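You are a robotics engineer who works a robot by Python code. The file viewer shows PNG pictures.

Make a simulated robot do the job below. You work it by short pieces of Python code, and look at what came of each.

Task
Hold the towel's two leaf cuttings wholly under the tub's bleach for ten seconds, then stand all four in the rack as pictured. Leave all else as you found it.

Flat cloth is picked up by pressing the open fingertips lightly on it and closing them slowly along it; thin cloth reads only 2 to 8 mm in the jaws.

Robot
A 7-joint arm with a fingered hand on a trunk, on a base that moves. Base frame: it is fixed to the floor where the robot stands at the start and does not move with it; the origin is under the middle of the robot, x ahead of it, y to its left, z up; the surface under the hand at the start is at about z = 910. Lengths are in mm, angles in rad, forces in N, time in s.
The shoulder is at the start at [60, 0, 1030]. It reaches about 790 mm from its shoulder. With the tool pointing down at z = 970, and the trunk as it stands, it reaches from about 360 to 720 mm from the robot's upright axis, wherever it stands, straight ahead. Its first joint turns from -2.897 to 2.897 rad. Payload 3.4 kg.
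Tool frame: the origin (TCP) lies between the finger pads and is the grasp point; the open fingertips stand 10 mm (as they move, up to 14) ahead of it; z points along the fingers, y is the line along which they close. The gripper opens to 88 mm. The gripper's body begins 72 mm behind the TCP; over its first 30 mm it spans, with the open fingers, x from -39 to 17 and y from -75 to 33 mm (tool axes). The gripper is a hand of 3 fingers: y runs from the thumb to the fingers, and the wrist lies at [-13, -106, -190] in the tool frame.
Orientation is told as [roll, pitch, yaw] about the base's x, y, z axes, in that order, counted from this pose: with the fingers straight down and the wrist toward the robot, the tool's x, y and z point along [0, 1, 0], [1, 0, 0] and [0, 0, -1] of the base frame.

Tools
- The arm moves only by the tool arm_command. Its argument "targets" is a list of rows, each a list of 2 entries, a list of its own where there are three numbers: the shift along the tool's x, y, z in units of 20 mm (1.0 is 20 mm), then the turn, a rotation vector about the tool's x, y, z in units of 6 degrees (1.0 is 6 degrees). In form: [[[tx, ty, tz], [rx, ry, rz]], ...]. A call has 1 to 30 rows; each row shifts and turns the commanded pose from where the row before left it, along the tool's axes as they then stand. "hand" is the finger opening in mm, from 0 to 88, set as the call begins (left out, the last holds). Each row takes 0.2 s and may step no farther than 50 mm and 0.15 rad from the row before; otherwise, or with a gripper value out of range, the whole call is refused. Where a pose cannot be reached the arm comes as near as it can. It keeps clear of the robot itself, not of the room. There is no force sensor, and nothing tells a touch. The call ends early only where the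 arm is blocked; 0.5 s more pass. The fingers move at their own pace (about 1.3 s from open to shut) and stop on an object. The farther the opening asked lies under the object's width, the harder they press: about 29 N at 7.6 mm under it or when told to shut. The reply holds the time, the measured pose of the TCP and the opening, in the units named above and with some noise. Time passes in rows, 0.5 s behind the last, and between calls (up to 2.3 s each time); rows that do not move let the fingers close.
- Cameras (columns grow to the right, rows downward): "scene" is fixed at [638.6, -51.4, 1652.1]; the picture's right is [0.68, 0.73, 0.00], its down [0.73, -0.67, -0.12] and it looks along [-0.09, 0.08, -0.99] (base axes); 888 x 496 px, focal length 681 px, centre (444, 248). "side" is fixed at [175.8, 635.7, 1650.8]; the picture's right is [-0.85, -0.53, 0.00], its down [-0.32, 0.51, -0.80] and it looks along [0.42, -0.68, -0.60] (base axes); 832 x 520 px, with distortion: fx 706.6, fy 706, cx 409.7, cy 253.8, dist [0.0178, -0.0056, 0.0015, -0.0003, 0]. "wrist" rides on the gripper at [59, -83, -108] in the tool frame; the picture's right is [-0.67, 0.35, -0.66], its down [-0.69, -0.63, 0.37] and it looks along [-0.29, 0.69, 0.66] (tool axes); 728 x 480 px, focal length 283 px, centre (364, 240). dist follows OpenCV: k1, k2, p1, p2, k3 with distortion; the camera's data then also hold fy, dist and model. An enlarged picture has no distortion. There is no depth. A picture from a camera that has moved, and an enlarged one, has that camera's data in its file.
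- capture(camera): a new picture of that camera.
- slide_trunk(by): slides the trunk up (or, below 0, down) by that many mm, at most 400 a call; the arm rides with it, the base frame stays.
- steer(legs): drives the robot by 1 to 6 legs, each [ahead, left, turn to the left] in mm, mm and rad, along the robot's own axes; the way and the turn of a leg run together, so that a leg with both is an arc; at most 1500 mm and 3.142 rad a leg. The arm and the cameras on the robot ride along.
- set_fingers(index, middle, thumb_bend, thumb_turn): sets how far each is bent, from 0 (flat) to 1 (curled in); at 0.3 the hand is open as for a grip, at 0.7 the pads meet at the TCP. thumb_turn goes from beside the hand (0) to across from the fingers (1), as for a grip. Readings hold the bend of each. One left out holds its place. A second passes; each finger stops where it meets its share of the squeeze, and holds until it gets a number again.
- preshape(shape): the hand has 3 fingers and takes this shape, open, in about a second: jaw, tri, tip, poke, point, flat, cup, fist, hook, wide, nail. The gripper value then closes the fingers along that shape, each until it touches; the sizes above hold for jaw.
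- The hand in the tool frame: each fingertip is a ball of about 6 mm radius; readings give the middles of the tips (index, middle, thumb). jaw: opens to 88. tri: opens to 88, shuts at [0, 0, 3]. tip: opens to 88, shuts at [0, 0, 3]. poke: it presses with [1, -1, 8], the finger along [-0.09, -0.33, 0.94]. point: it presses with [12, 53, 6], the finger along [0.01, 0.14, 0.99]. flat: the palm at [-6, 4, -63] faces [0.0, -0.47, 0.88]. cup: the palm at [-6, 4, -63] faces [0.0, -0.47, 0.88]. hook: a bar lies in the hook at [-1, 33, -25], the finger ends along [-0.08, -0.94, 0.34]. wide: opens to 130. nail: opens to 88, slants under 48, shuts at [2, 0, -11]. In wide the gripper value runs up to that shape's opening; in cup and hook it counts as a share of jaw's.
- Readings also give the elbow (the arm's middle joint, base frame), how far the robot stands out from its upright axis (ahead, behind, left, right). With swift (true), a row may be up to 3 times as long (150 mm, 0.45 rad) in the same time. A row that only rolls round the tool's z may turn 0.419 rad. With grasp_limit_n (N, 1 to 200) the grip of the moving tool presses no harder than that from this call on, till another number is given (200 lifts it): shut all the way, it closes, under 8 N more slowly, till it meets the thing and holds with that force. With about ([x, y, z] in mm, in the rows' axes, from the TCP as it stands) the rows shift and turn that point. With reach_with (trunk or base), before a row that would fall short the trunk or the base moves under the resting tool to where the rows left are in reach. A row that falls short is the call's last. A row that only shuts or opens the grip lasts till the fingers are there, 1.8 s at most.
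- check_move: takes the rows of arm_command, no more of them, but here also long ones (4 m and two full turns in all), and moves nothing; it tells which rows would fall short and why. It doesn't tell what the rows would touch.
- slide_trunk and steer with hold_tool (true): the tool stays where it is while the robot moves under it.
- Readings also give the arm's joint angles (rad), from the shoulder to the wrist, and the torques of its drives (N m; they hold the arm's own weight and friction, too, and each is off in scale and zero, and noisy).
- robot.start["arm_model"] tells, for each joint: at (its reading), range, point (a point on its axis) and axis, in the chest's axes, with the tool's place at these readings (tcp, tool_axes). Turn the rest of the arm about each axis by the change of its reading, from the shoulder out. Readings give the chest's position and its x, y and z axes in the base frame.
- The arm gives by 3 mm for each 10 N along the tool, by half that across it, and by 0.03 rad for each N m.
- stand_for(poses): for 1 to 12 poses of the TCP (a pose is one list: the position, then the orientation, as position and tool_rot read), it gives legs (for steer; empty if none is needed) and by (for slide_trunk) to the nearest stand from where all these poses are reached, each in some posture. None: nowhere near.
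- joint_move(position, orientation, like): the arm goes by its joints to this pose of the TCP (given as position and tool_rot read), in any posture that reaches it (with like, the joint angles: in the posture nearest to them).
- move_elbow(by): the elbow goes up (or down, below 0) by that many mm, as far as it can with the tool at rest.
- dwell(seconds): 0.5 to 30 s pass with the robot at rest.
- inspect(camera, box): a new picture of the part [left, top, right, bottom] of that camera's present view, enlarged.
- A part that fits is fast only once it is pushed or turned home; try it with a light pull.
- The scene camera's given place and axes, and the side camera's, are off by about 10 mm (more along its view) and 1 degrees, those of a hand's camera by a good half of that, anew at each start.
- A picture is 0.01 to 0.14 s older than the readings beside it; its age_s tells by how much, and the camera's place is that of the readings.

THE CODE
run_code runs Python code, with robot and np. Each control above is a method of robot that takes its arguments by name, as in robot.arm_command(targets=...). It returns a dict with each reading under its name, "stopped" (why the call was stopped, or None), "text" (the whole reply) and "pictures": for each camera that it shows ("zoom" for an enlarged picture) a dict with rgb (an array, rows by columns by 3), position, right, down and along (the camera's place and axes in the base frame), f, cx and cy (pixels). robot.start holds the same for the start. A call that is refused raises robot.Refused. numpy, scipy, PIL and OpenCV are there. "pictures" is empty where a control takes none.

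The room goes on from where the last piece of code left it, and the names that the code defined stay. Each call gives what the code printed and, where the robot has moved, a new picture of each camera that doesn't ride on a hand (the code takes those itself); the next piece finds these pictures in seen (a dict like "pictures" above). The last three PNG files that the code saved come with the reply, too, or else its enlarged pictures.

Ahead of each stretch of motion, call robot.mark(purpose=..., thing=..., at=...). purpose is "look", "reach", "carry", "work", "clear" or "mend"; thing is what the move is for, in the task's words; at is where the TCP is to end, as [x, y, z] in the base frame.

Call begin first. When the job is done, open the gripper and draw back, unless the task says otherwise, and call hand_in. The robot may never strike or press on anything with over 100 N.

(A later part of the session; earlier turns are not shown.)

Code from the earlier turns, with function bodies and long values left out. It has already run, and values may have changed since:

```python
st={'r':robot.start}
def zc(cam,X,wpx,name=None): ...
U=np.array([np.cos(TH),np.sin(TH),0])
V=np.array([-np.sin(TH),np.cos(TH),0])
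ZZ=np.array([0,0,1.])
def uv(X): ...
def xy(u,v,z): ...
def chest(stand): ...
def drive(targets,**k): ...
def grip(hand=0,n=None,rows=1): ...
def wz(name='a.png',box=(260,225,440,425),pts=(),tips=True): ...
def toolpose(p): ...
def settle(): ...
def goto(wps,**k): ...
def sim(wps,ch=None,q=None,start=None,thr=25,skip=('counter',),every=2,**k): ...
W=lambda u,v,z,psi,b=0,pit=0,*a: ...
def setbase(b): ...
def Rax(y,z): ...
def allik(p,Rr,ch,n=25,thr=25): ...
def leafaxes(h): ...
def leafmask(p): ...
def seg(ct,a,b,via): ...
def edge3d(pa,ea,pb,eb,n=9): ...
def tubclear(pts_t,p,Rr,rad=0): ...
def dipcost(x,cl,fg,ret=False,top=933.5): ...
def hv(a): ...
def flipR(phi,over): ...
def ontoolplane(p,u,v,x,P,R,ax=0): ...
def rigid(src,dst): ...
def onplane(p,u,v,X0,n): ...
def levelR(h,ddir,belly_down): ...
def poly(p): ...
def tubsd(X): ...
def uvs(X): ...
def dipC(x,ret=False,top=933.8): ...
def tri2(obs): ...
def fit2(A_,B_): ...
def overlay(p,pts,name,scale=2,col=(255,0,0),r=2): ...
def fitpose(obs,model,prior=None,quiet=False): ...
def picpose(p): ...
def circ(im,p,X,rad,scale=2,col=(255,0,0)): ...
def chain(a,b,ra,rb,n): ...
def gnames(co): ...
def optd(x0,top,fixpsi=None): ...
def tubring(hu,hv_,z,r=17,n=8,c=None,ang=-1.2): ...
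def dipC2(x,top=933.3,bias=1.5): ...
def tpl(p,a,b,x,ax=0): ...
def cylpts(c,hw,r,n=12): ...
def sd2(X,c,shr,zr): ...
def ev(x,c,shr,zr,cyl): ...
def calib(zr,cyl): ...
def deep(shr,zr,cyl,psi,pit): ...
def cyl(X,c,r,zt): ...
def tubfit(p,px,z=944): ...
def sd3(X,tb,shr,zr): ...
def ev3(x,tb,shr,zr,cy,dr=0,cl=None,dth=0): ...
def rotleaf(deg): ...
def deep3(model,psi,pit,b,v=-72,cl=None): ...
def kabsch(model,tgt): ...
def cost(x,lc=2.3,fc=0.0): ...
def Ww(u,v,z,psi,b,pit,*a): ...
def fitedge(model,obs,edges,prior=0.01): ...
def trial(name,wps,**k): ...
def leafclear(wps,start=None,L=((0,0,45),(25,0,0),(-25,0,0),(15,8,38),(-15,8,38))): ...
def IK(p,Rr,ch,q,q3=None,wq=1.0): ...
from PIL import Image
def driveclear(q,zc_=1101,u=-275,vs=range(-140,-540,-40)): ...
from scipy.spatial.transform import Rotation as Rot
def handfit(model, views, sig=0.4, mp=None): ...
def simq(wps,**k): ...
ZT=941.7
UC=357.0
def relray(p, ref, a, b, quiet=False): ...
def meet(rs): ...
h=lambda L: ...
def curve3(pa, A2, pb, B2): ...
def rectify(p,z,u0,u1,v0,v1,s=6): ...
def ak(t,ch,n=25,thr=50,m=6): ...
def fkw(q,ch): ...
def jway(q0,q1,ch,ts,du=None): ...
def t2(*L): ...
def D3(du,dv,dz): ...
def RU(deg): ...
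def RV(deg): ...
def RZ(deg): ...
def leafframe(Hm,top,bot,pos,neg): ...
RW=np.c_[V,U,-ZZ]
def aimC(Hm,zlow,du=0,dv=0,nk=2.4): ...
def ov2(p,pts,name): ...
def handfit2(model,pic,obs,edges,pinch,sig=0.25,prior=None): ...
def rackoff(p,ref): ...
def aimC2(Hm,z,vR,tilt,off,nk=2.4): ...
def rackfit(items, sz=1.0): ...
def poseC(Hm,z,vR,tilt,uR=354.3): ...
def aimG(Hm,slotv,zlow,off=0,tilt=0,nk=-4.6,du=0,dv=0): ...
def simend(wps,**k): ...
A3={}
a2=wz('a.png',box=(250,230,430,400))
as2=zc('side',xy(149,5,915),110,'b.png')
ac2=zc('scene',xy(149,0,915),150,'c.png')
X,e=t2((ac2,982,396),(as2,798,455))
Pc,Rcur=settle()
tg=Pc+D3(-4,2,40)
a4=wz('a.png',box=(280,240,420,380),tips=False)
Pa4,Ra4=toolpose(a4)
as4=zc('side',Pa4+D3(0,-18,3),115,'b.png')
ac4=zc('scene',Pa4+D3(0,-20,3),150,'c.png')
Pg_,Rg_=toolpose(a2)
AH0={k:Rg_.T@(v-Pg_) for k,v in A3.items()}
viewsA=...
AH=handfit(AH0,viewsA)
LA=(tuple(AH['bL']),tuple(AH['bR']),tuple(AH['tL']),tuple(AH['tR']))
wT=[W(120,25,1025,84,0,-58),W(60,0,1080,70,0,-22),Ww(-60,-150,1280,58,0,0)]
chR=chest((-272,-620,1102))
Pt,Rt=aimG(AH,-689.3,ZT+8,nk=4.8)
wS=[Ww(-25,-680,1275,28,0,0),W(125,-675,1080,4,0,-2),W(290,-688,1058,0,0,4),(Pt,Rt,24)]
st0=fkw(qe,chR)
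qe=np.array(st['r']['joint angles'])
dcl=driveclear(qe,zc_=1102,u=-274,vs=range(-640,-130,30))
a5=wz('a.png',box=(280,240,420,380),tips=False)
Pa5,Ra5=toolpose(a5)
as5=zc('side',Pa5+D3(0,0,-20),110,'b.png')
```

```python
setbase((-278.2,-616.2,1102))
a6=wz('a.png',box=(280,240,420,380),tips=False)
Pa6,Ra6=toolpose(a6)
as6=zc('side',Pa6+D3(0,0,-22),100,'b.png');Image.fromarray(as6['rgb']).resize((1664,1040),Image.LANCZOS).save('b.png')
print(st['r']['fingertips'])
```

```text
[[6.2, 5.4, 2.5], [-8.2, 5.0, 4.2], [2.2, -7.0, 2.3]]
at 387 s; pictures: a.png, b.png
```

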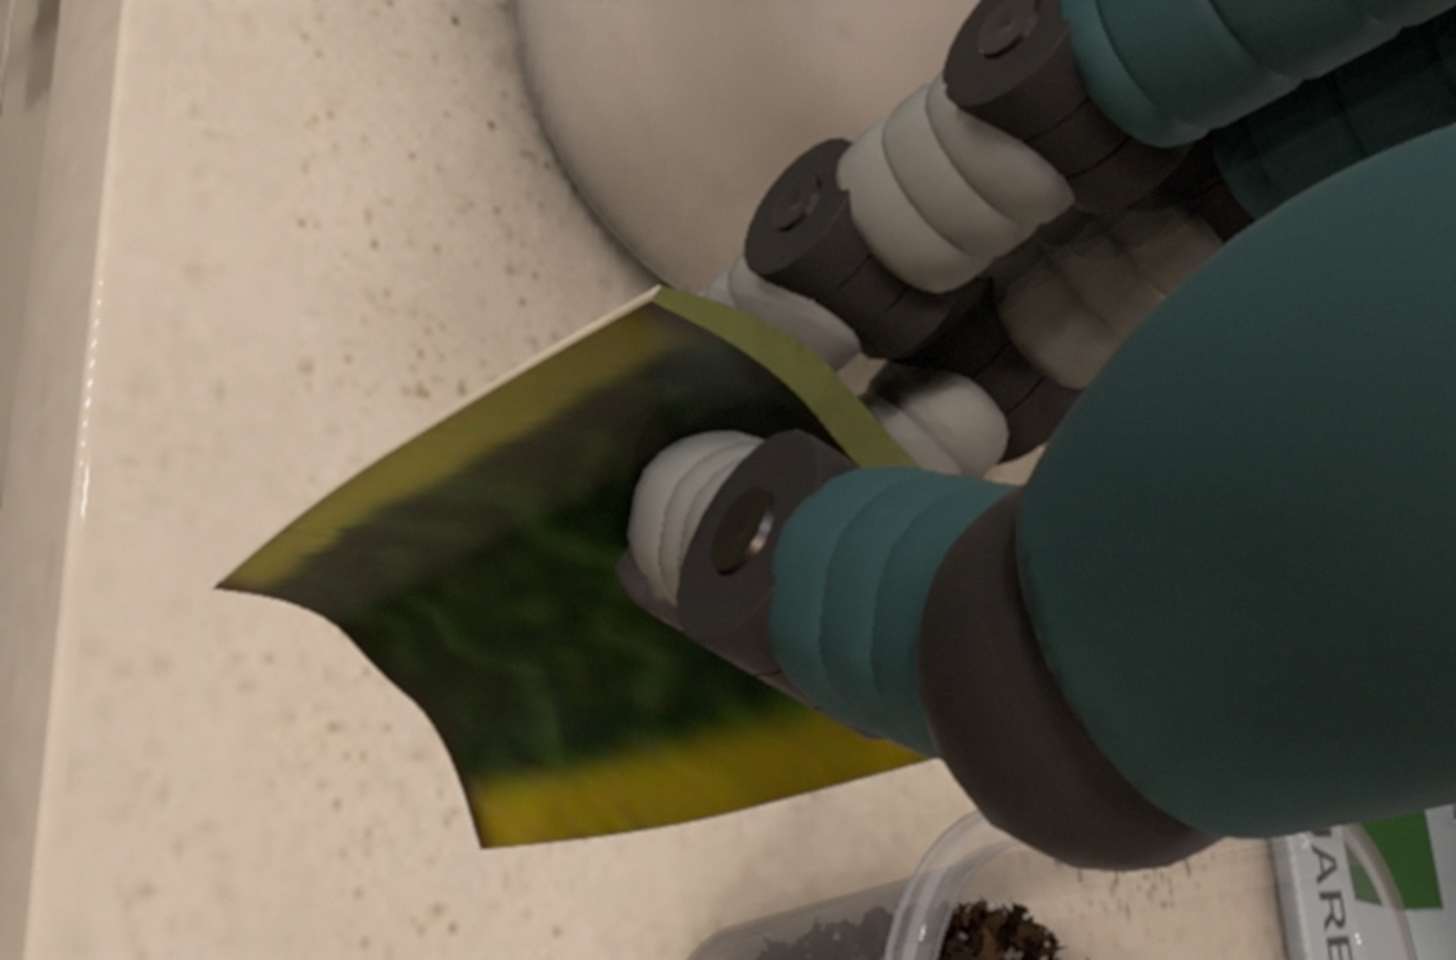

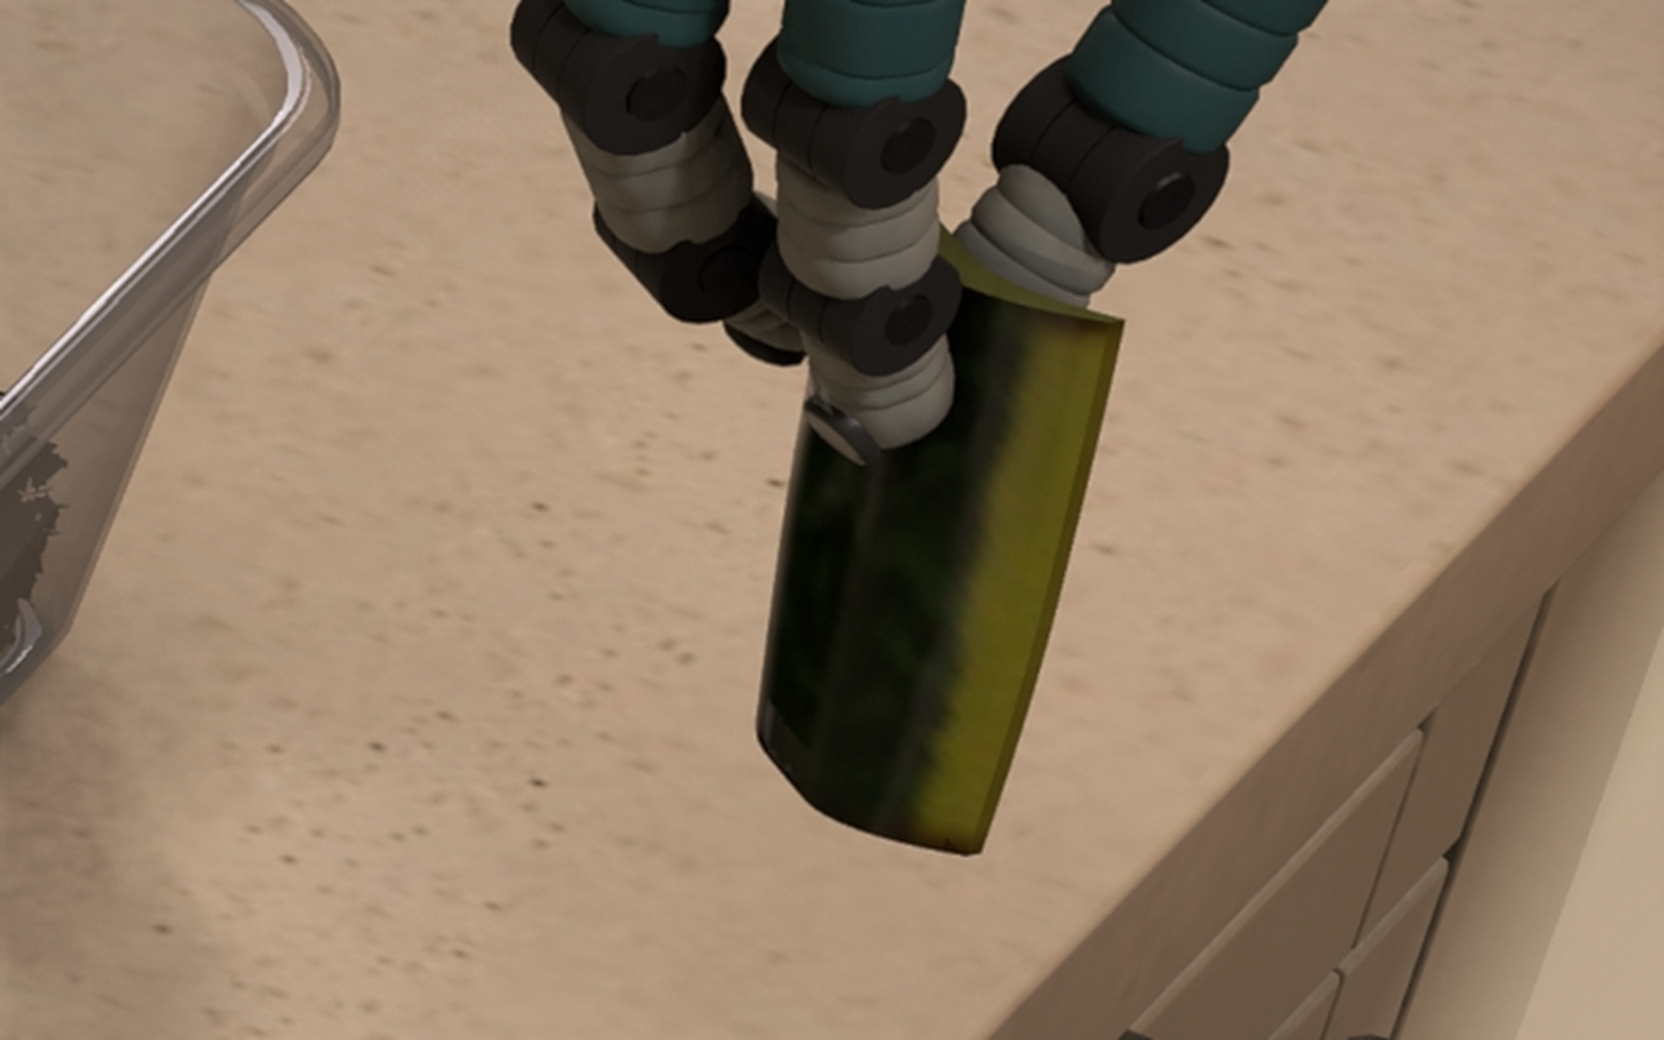

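```python
AH5=handfit(AH,[(as5,Pa5,Ra5,2.0,h([('tR',1070,419),('tL',866,5),('bR',1043,942)])),(a5,Pa5,Ra5,0.3,h([('tR',654,317),('bR',212,593),('bL',485,838)]))])
AH6=handfit(AH,[(as6,Pa6,Ra6,2.0,h([('tR',1125,320),('bR',981,852)])),(a6,Pa6,Ra6,0.3,h([('tR',652,302),('bR',215,587),('bL',481,849)]))])
for k in ['tR','tL','bR','bL','T2','B1']: print(k,np.round(AH[k],1),np.round(AH5[k],1),np.round(AH6[k],1))
Pt,Rt=aimG(AH6,-689.3,ZT+8,nk=4.8);print(uv(Pt),np.round(np.degrees(Rot.from_matrix(RW.T@Rt).as_rotvec()),1))
wS=[Ww(-25,-680,1275,30,0,0),W(125,-675,1080,10,0,-2),W(290,-688,1058,8,0,5),(Pt,Rt,24)]
sim(wS,thr=50,every=3,skip=());print(leafclear(wS,L=LA))
```

```text
res [-0.2, 0.1, 0.1, -0.2, 0.2, 0.1, 0.2, 0.1, -0.0, 0.1, -0.1, 0.0, 0.1, -0.1, 0.0, -0.0, -0.0, -0.0, -0.0, 0.0, -0.0, 0.0]
shift [-0.6 -0.2 -0.1] rot [ 2.7 -0.4  0. ] offs [ 1.1  0.3  0.  -0. ]
sd [0.7 0.8 1.4] [0.4 0.3 0.6]
res [-0.1, 0.1, 0.1, -0.2, 0.1, -0.2, -0.1, 0.1, 0.0, -0.2, 0.0, 0.0, -0.0, -0.0, -0.0, -0.0, -0.0, 0.0, -0.0, 0.0]
shift [-0.1 -0.7 -0.9] rot [ 2.8 -1.1  2.2] offs [ 0.3 -0.9 -0.  -0. ]
sd [0.7 0.8 1.3] [0.5 0.4 1. ]
tR [19.5 -7.1 -9.5] [19.1 -5.9 -9.4] [19.9 -5.5 -9.9]
tL [-22.5  -8.9  -8.8] [-22.9  -7.8  -9.1] [-22.   -8.9 -10.2]
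bR [ 16.  -11.   52.8] [ 15.2 -12.7  52.6] [ 15.4 -12.6  52. ]
bL [-17.4 -13.1  53. ] [-18.2 -14.8  52.5] [-17.9 -16.   51.4]
T2 [-0.6 -2.8 -6.7] [-1.1 -1.8 -6.5] [-0.5 -2.1 -7.3]
B1 [ 2.9 -6.3 54. ] [ 2.  -8.1 54. ] [ 2.1 -8.4 53.2]
[ 360.4 -687.5 1002.7] [-6.5  0.5 -5.2]
0 [0.26, -0.73, 0.07, 2.55, 0.71, 1.13, -1.4] e0 [-362. -575. 1319.] [ -60. -642. 1276.] {}
3 [0.4, -0.55, 0.08, 2.45, 0.69, 0.93, -1.24] e0 [-317. -570. 1342.] [ -30. -676. 1275.] {}
6 [0.55, -0.29, 0.19, 2.26, 0.59, 0.72, -0.93] e0 [-253. -587. 1361.] [  24. -702. 1273.] {}
9 [0.54, 0.1, 0.27, 1.93, 0.5, 0.52, -0.79] e0 [-164. -638. 1358.] [ 120. -713. 1251.] {}
12 [0.43, 0.42, 0.25, 1.64, 0.37, 0.42, -0.65] e0 [ -93. -665. 1327.] [ 195. -716. 1216.] {}
15 [0.34, 0.61, 0.19, 1.47, 0.32, 0.36, -0.58] e0 [ -51. -670. 1296.] [ 235. -712. 1179.] {'gloves': (36, 'hand10')}
rows 16 maxerr 0.0 max dq [0.1 0.1 0.  0.1 0.1 0.1 0.1] worst {'gloves': (36, 'hand10', 15)} end [0.34, 0.61, 0.19, 1.47, 0.32, 0.36, -0.58]
{'soil': (34, 9), 'rack': (7, 15), 'counter': (39, 15)}
at 387 s; pictures: none, as the robot has not moved
```

```python
robot.mark(purpose='carry',thing='oblong leaf cutting',at=[float(x) for x in Pt])
r=goto(wS)
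a7=wz('a.png',box=(255,250,405,395),tips=False)
a7b=wz('b.png',box=(100,130,460,460),tips=False)
as7=zc('side',xy(357,-680,965),90,'c.png');Image.fromarray(as7['rgb']).resize((1664,1040),Image.LANCZOS).save('c.png')
print(st['r']['fingertips'])
```

```text
t 390.6 stopped None gap 2.9 q [0.314, 0.606, 0.152, 1.463, 0.372, 0.375, -0.616] 
 uv [ 360.6 -688.7 1002.7] err [ 0.3 -1.2 -0.1] rot err [-0.   0.2  0. ] elbow [ -49. -669. 1296.] 
 tips [[365.7, -682.0, 1000.8], [366.7, -698.0, 999.7], [354.1, -689.1, 999.7]] tq [0.22, -11.93, 0.43, -4.7, 0.12, -0.41, -0.01]
[[6.2, 5.4, 2.5], [-9.8, 4.8, 3.5], [0.2, -6.8, 2.2]]
at 391 s; pictures: scene, side, a.png, b.png, c.png
```

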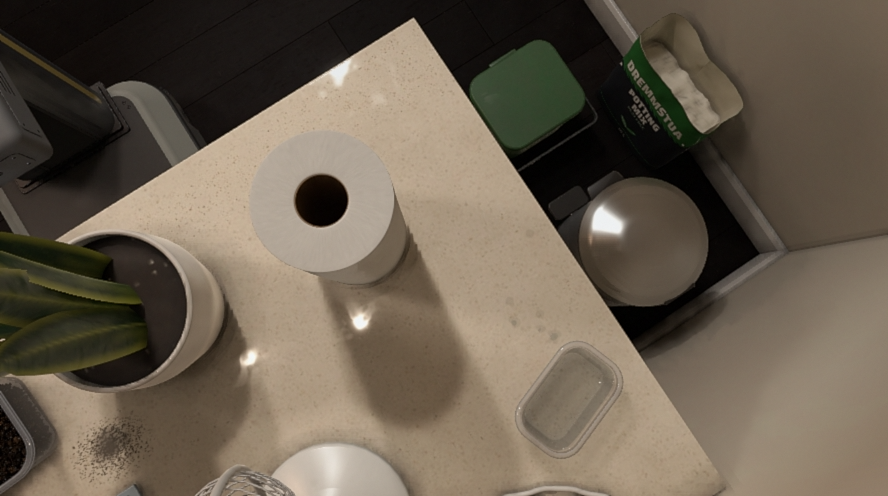

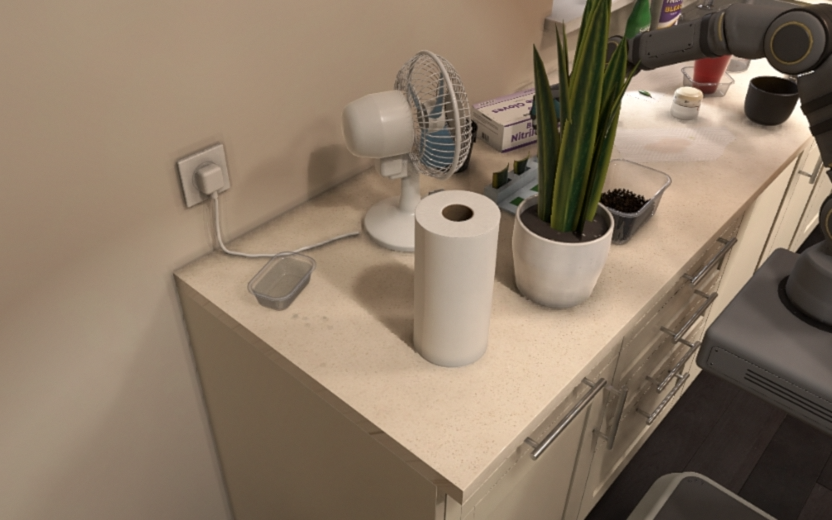

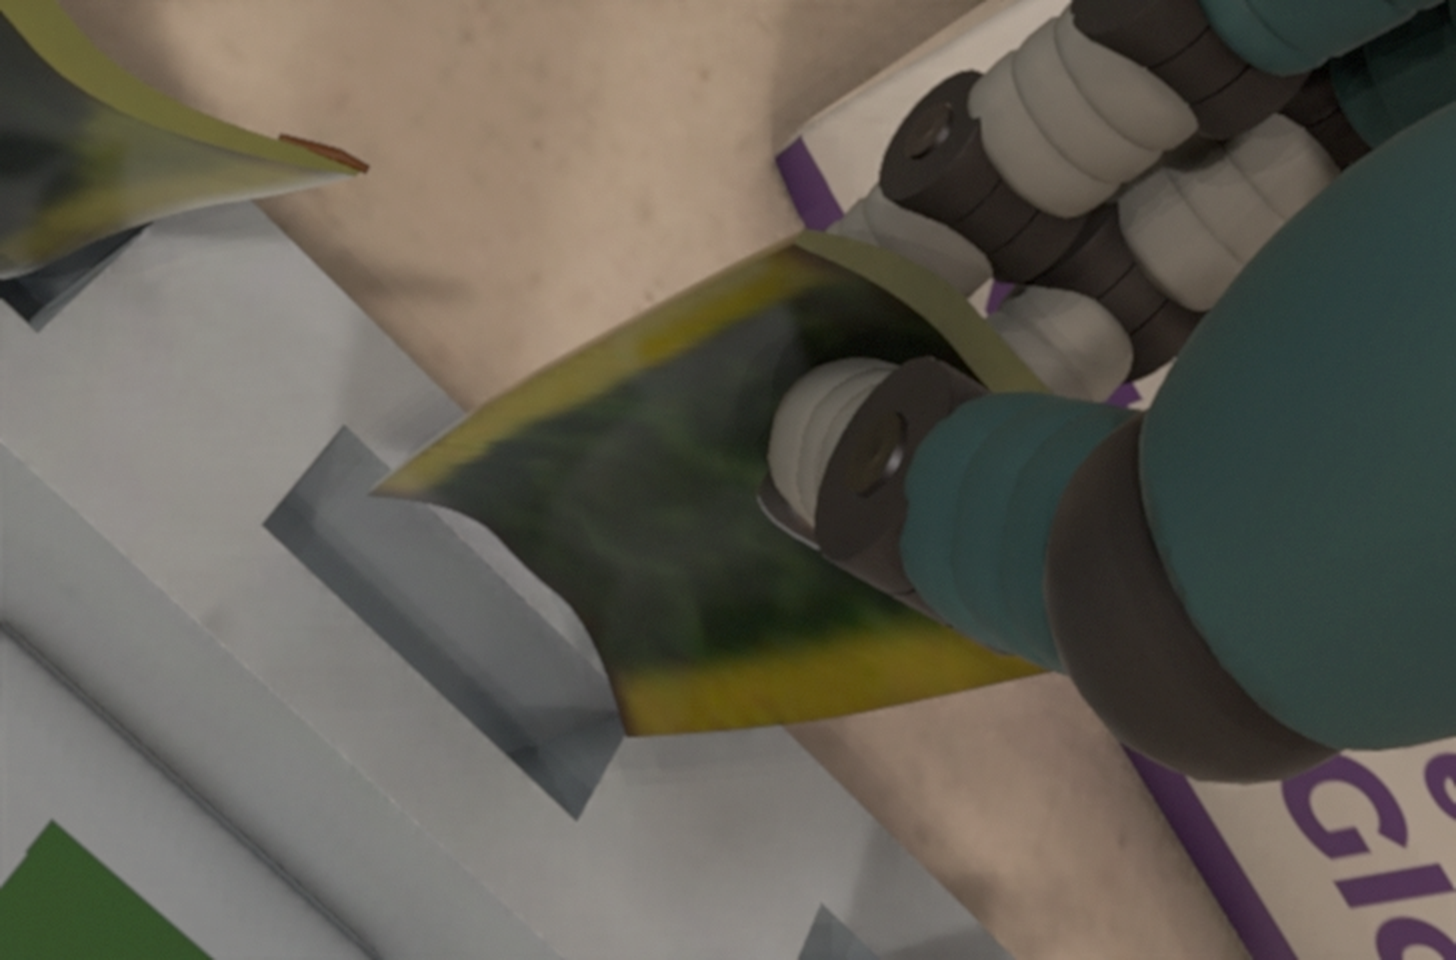

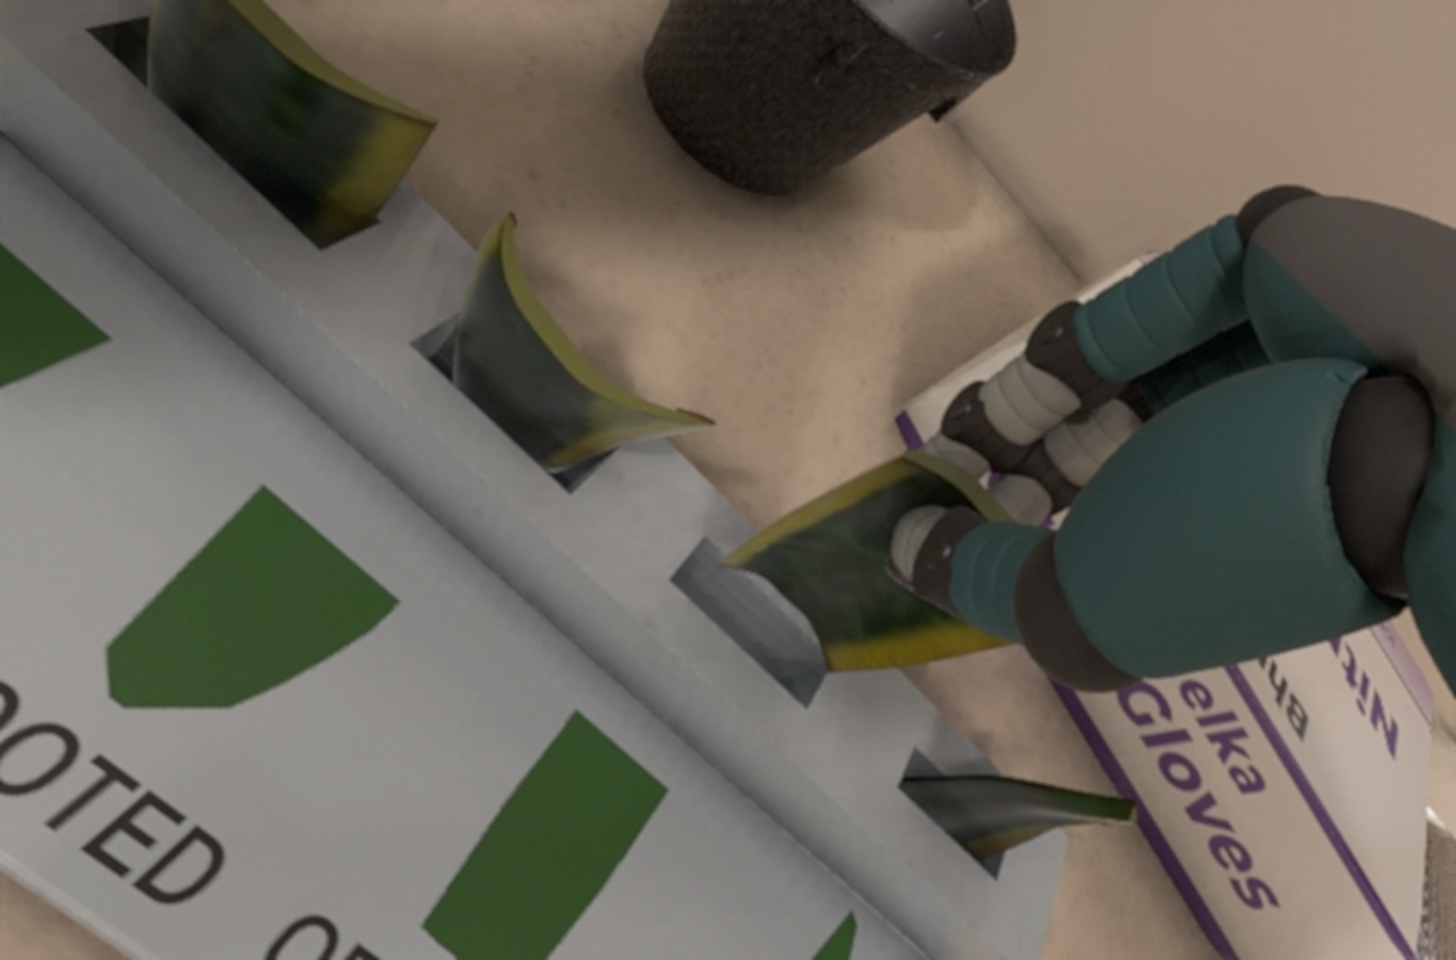

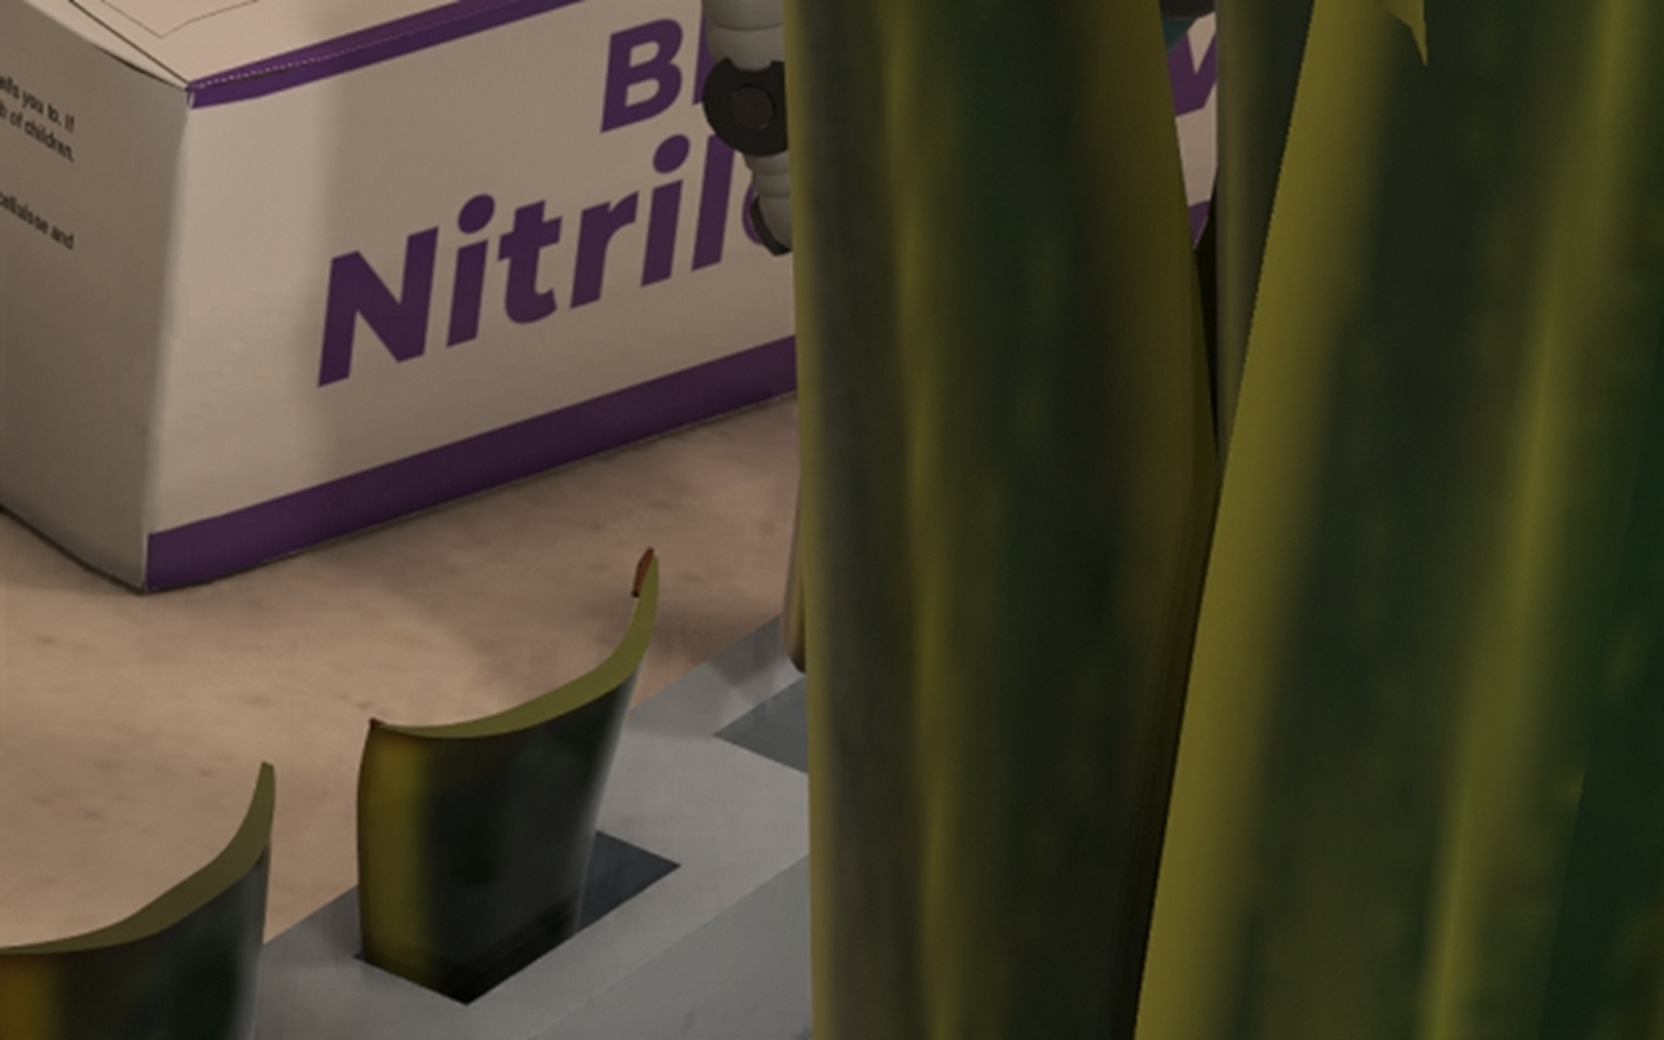

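```python
import inspect
P,R=toolpose(a7)
print(uv(P))
AH7=handfit(AH6,[(a7,P,R,0.3,h([('tR',793,245),('bR',369,494),('bL',626,737)]))])
s2m,m2s,Rm=rackfit([(a7,[('s3FL',344,425),('s3NL',262,524),('s3NR',578,821),('s2NR',36,332),('s4FL',822,904)]),(a7b,[('s1NL',86,30),('s1NR',322,250),('s2NL',411,345),('s2NR',570,493),('s4NL',899,786),('s4NR',997,879),('tFR',1067,836)])])
for nm,Hm in (('AH6',AH6),('AH7',AH7)):
    print(nm,{k:uv(s2m(P+R@Hm[k])).round(1).tolist() for k in ['tR','tL','bR','bL','B1','B2','T2']})
a8=wz('a8.png',(255,250,405,395),tips=False)
```

```text
[ 360.6 -688.7 1002.7]
res [0.0, 0.0, 0.0, 0.0, -0.0, -0.0, 0.0, 0.0, -0.0, 0.0, 0.0, -0.0, 0.0, -0.0]
shift [-0.4  0.2  0.1] rot [-1.8  1.1 -1.5] offs [0. 0.]
sd [1.2 1.6 2.8] [1.  0.5 1.1]
rack off [-1.4 -1.1 -0.8] rot [0.1 0.2 0.1] rms 0.18
AH6 {'tR': [353.4, -668.4, 1012.7], 'tL': [353.8, -710.4, 1012.6], 'bR': [353.9, -672.8, 950.4], 'bL': [353.5, -706.2, 950.6], 'B1': [359.3, -685.7, 949.7], 'B2': [359.2, -693.2, 949.7], 'T2': [358.9, -688.3, 1010.5]}
AH7 {'tR': [352.2, -669.4, 1012.9], 'tL': [353.8, -711.4, 1012.0], 'bR': [354.6, -672.6, 950.6], 'bL': [355.2, -706.0, 950.1], 'B1': [360.4, -685.3, 949.8], 'B2': [360.6, -692.8, 949.6], 'T2': [358.3, -689.1, 1010.5]}
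at 391 s; pictures: a8.png
```

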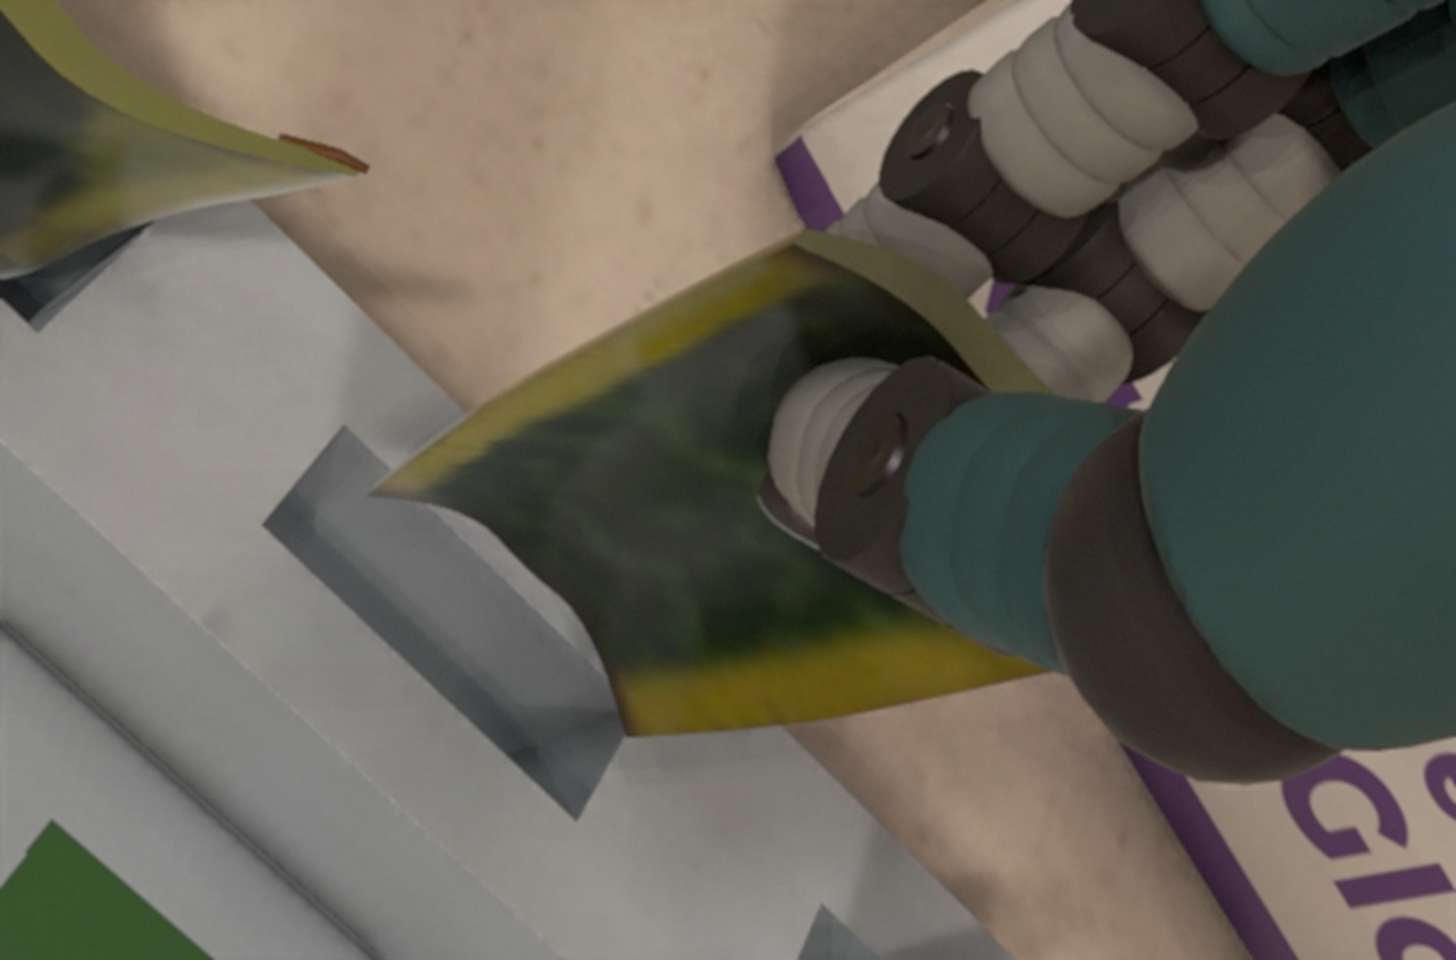

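```python
c3=xy(357,-689.3,941.7);off=m2s(c3)-c3
print(off@U,off@V,off[2],UC)
P,R=toolpose(a7)
Pt,Rt=aimG(AH7,-689.3,944.2,off=off,nk=4.8)
print('move',uv(Pt)-uv(P),'rot',[round(float(np.degrees(Rot.from_matrix(Rt@R.T).as_rotvec()@a)),1) for a in (U,V,ZZ)])
print({k:uv(s2m(Pt+Rt@AH7[k])).round(1).tolist() for k in ['tR','tL','bR','bL','B1','B2','T2']})
# how depth error along the ray maps into u,v,z
o=np.array(a7['position']);d=P+R@AH7['B1']-o;print(np.linalg.norm(d),np.round([d@U,d@V,d[2]]/np.linalg.norm(d),2))
print('scale check: bR-bL',np.linalg.norm(AH7['bR']-AH7['bL']),'len',np.linalg.norm(AH7['bR']-AH7['tR']))
sc=robot.capture(camera='scene')['pictures']['scene']
zc('scene',xy(357,-689,960),90,'sc.png'); zc('side',xy(357,-689,960),90,'sd.png')
```

```text
-1.3855002728832413 -1.073767212147976 -0.8297235924512734 357.0
move [-1.2  0.8 -6.4] rot [-1.1, 1.6, -1.7]
{'tR': [351.8, -668.2, 1006.5], 'tL': [352.1, -710.2, 1006.3], 'bR': [352.4, -672.6, 944.2], 'bL': [352.0, -706.0, 944.3], 'B1': [357.8, -685.4, 943.4], 'B2': [357.7, -693.0, 943.4], 'T2': [357.2, -688.1, 1004.3]}
187.42703088636952 [ 0.5 -0.2 -0.8]
scale check: bR-bL 33.46109241873421 len 62.469234750668356
at 391 s; pictures: 1148_zoom.png, 1149_zoom.png
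```

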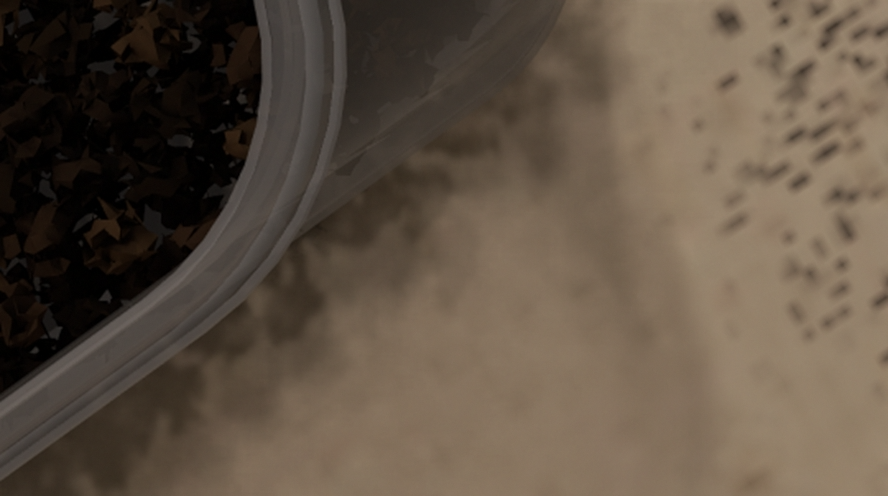

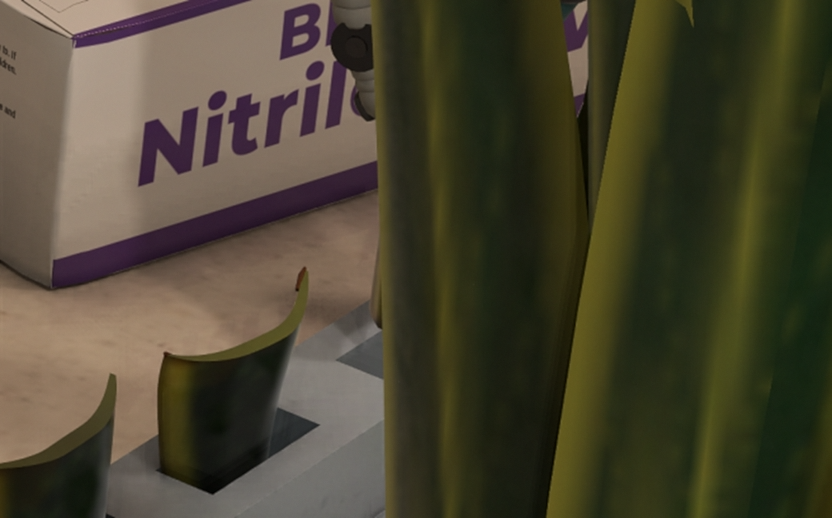

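```python
robot.mark(purpose='carry',thing='oblong leaf cutting',at=[float(x) for x in Pt])
r=goto([(Pt,Rt,4)])
a9=wz('a9.png',(255,250,405,395),tips=False)
a9b=robot.inspect(camera='wrist',box=[185,215,385,415])['pictures']['zoom']
Image.fromarray(a9b['rgb']).resize((1456,960),Image.LANCZOS).save('a9b.png')
sd9=zc('side',xy(357,-680,948),50,'sd.png')
```

```text
t 391.6 stopped None gap 2.9 q [0.241, 0.609, 0.077, 1.463, 0.333, 0.375, -0.532] 
 uv [ 360.7 -687.2  997.6] err [1.3 0.7 1.3] rot err [ 0.1 -0.2 -0.1] elbow [ -44. -659. 1298.] 
 tips [[365.9, -680.7, 995.5], [366.3, -696.7, 994.6], [354.1, -687.4, 994.8]] tq [-0.19, -11.25, -0.02, -5.13, 0.03, -0.47, 0.01]
at 392 s; pictures: scene, side, a9.png, a9b.png
```

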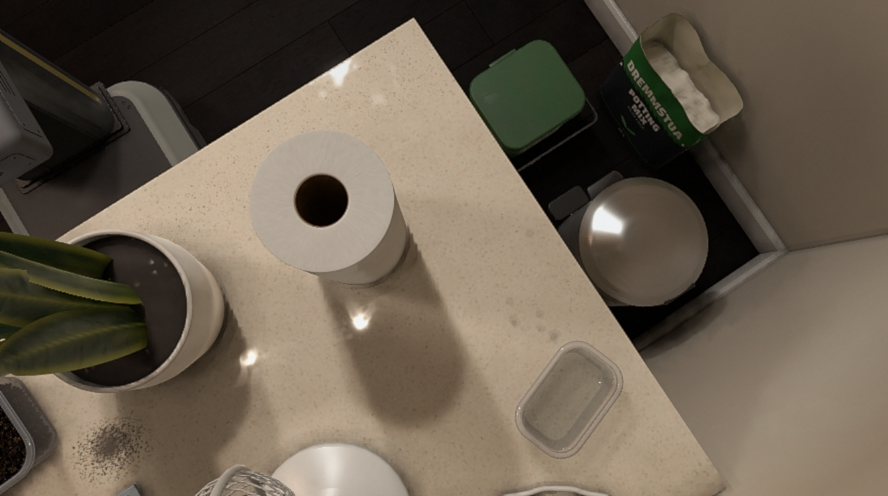

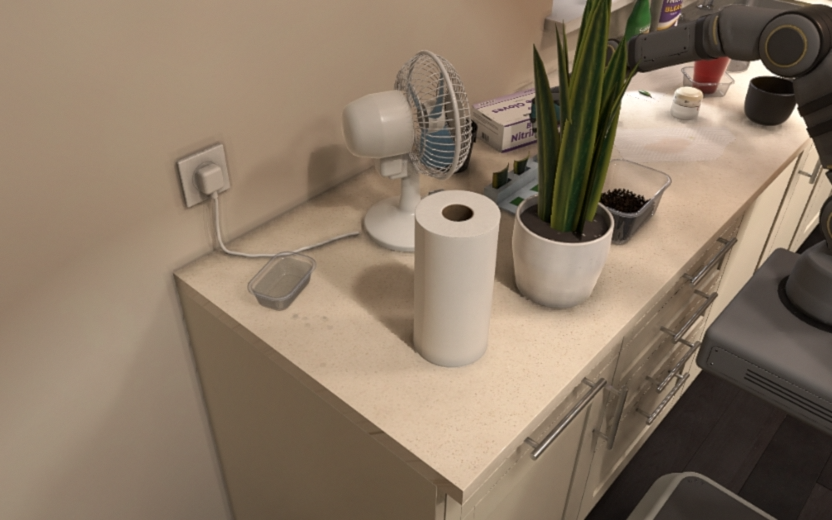

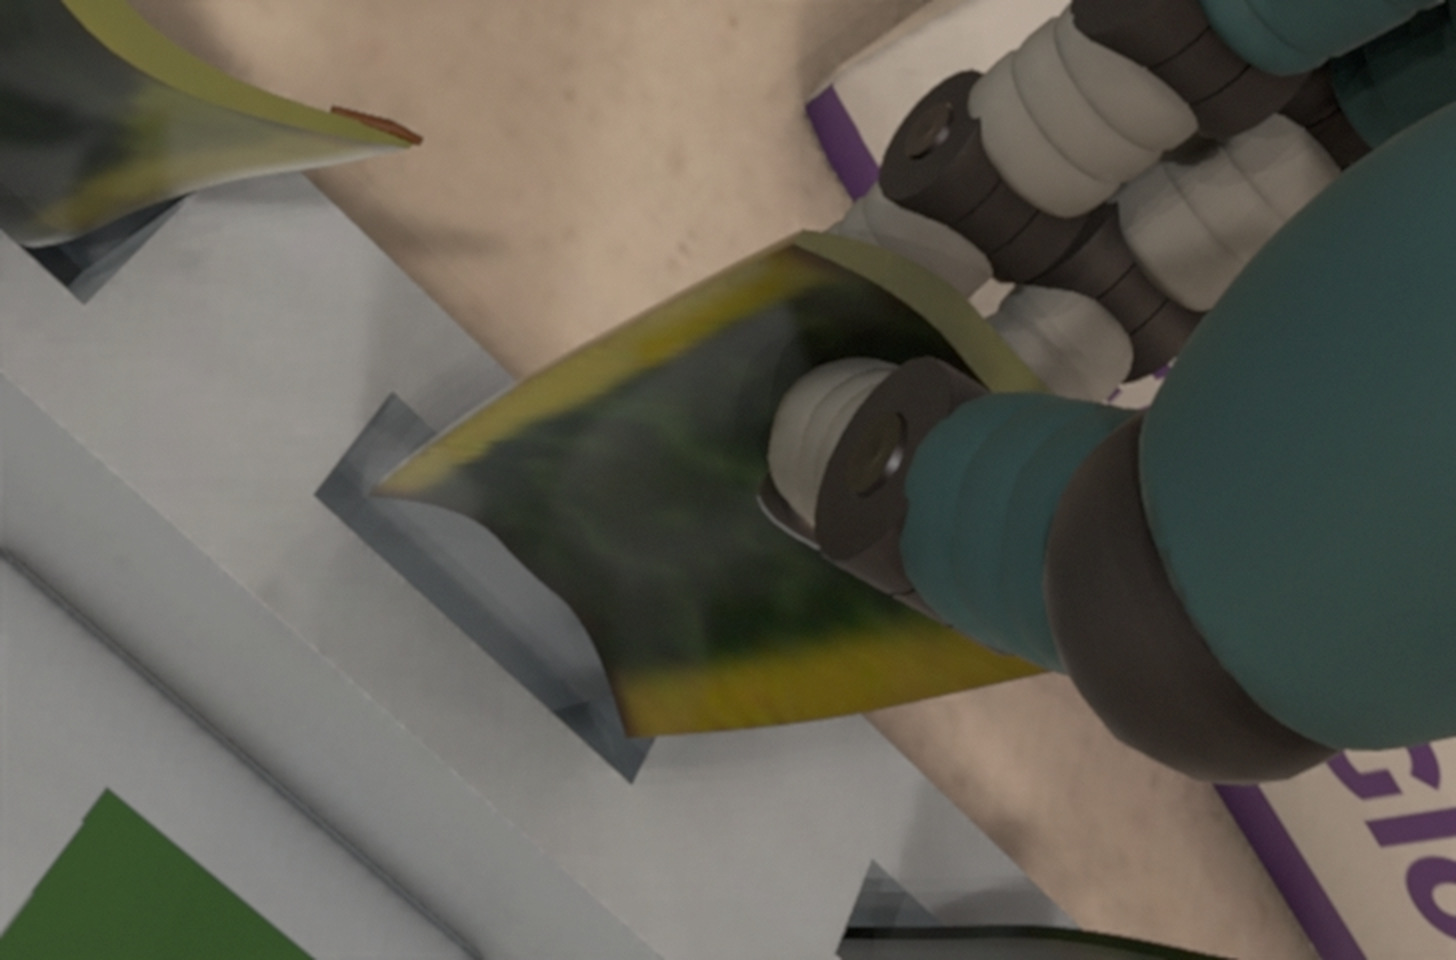

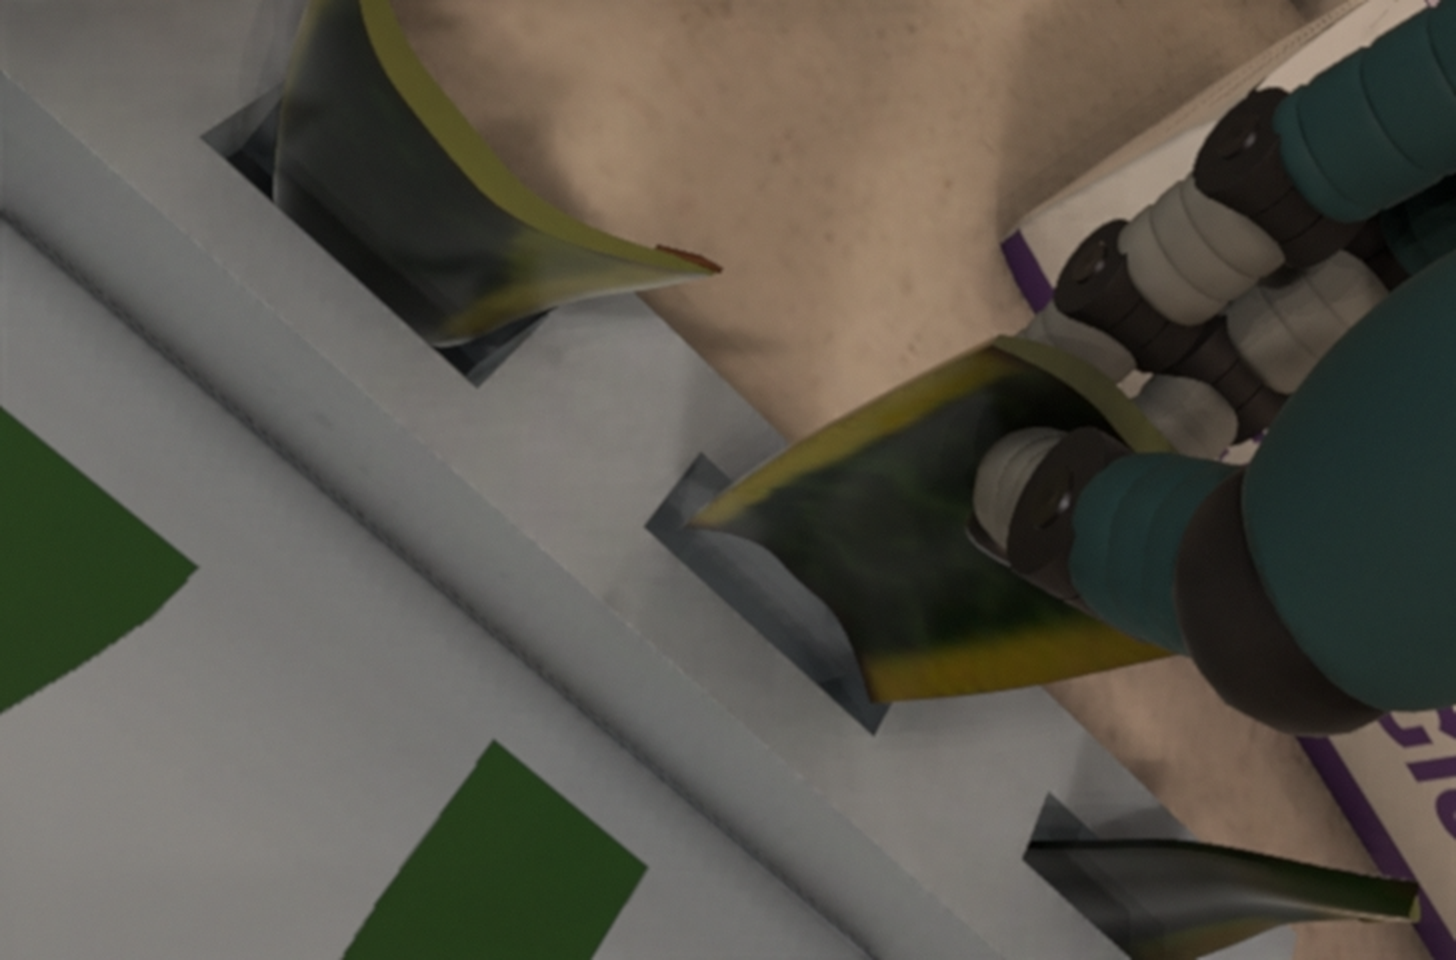

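```python
P,R=toolpose(a9)
AH8=handfit(AH7,[(a9,P,R,0.3,h([('tR',793,245),('bR',370,494),('bL',627,737)]))])
s2m,m2s,Rm=rackfit([(a9,[('s3FL',394,392),('s3NL',314,494),('s3NR',632,783),('s2NR',84,303),('s4FL',873,859)]),(a9b,[('s2NL',200,137),('s2NR',477,387),('s3FL',701,452),('s3NL',645,526),('s3NR',874,735),('s4FL',1049,793),('s4NL',1023,858)])])
print({k:uv(s2m(P+R@AH8[k])).round(1).tolist() for k in ['tR','tL','bR','bL','B1','B2','T2']})
Image.fromarray(sd9['rgb']).resize((1664,1040),Image.LANCZOS).save('sd9.png')
```

```text
res [-0.0, -0.0, 0.0, 0.0, -0.0, -0.0, 0.0, 0.0, -0.0, 0.0, -0.0, -0.0, -0.0, 0.0]
shift [-0.  0. -0.] rot [-0.  -0.1  0. ] offs [0. 0.]
sd [1.2 1.6 2.8] [1.  0.5 1.1]
rack off [-0.6 -0.6  0.4] rot [-0.  -0.1  0. ] rms 0.12
{'tR': [352.6, -668.1, 1006.5], 'tL': [352.9, -710.1, 1006.2], 'bR': [353.0, -672.3, 944.2], 'bL': [352.6, -705.7, 944.2], 'B1': [358.4, -685.2, 943.4], 'B2': [358.3, -692.7, 943.4], 'T2': [358.0, -688.1, 1004.3]}
at 392 s; pictures: sd9.png
```

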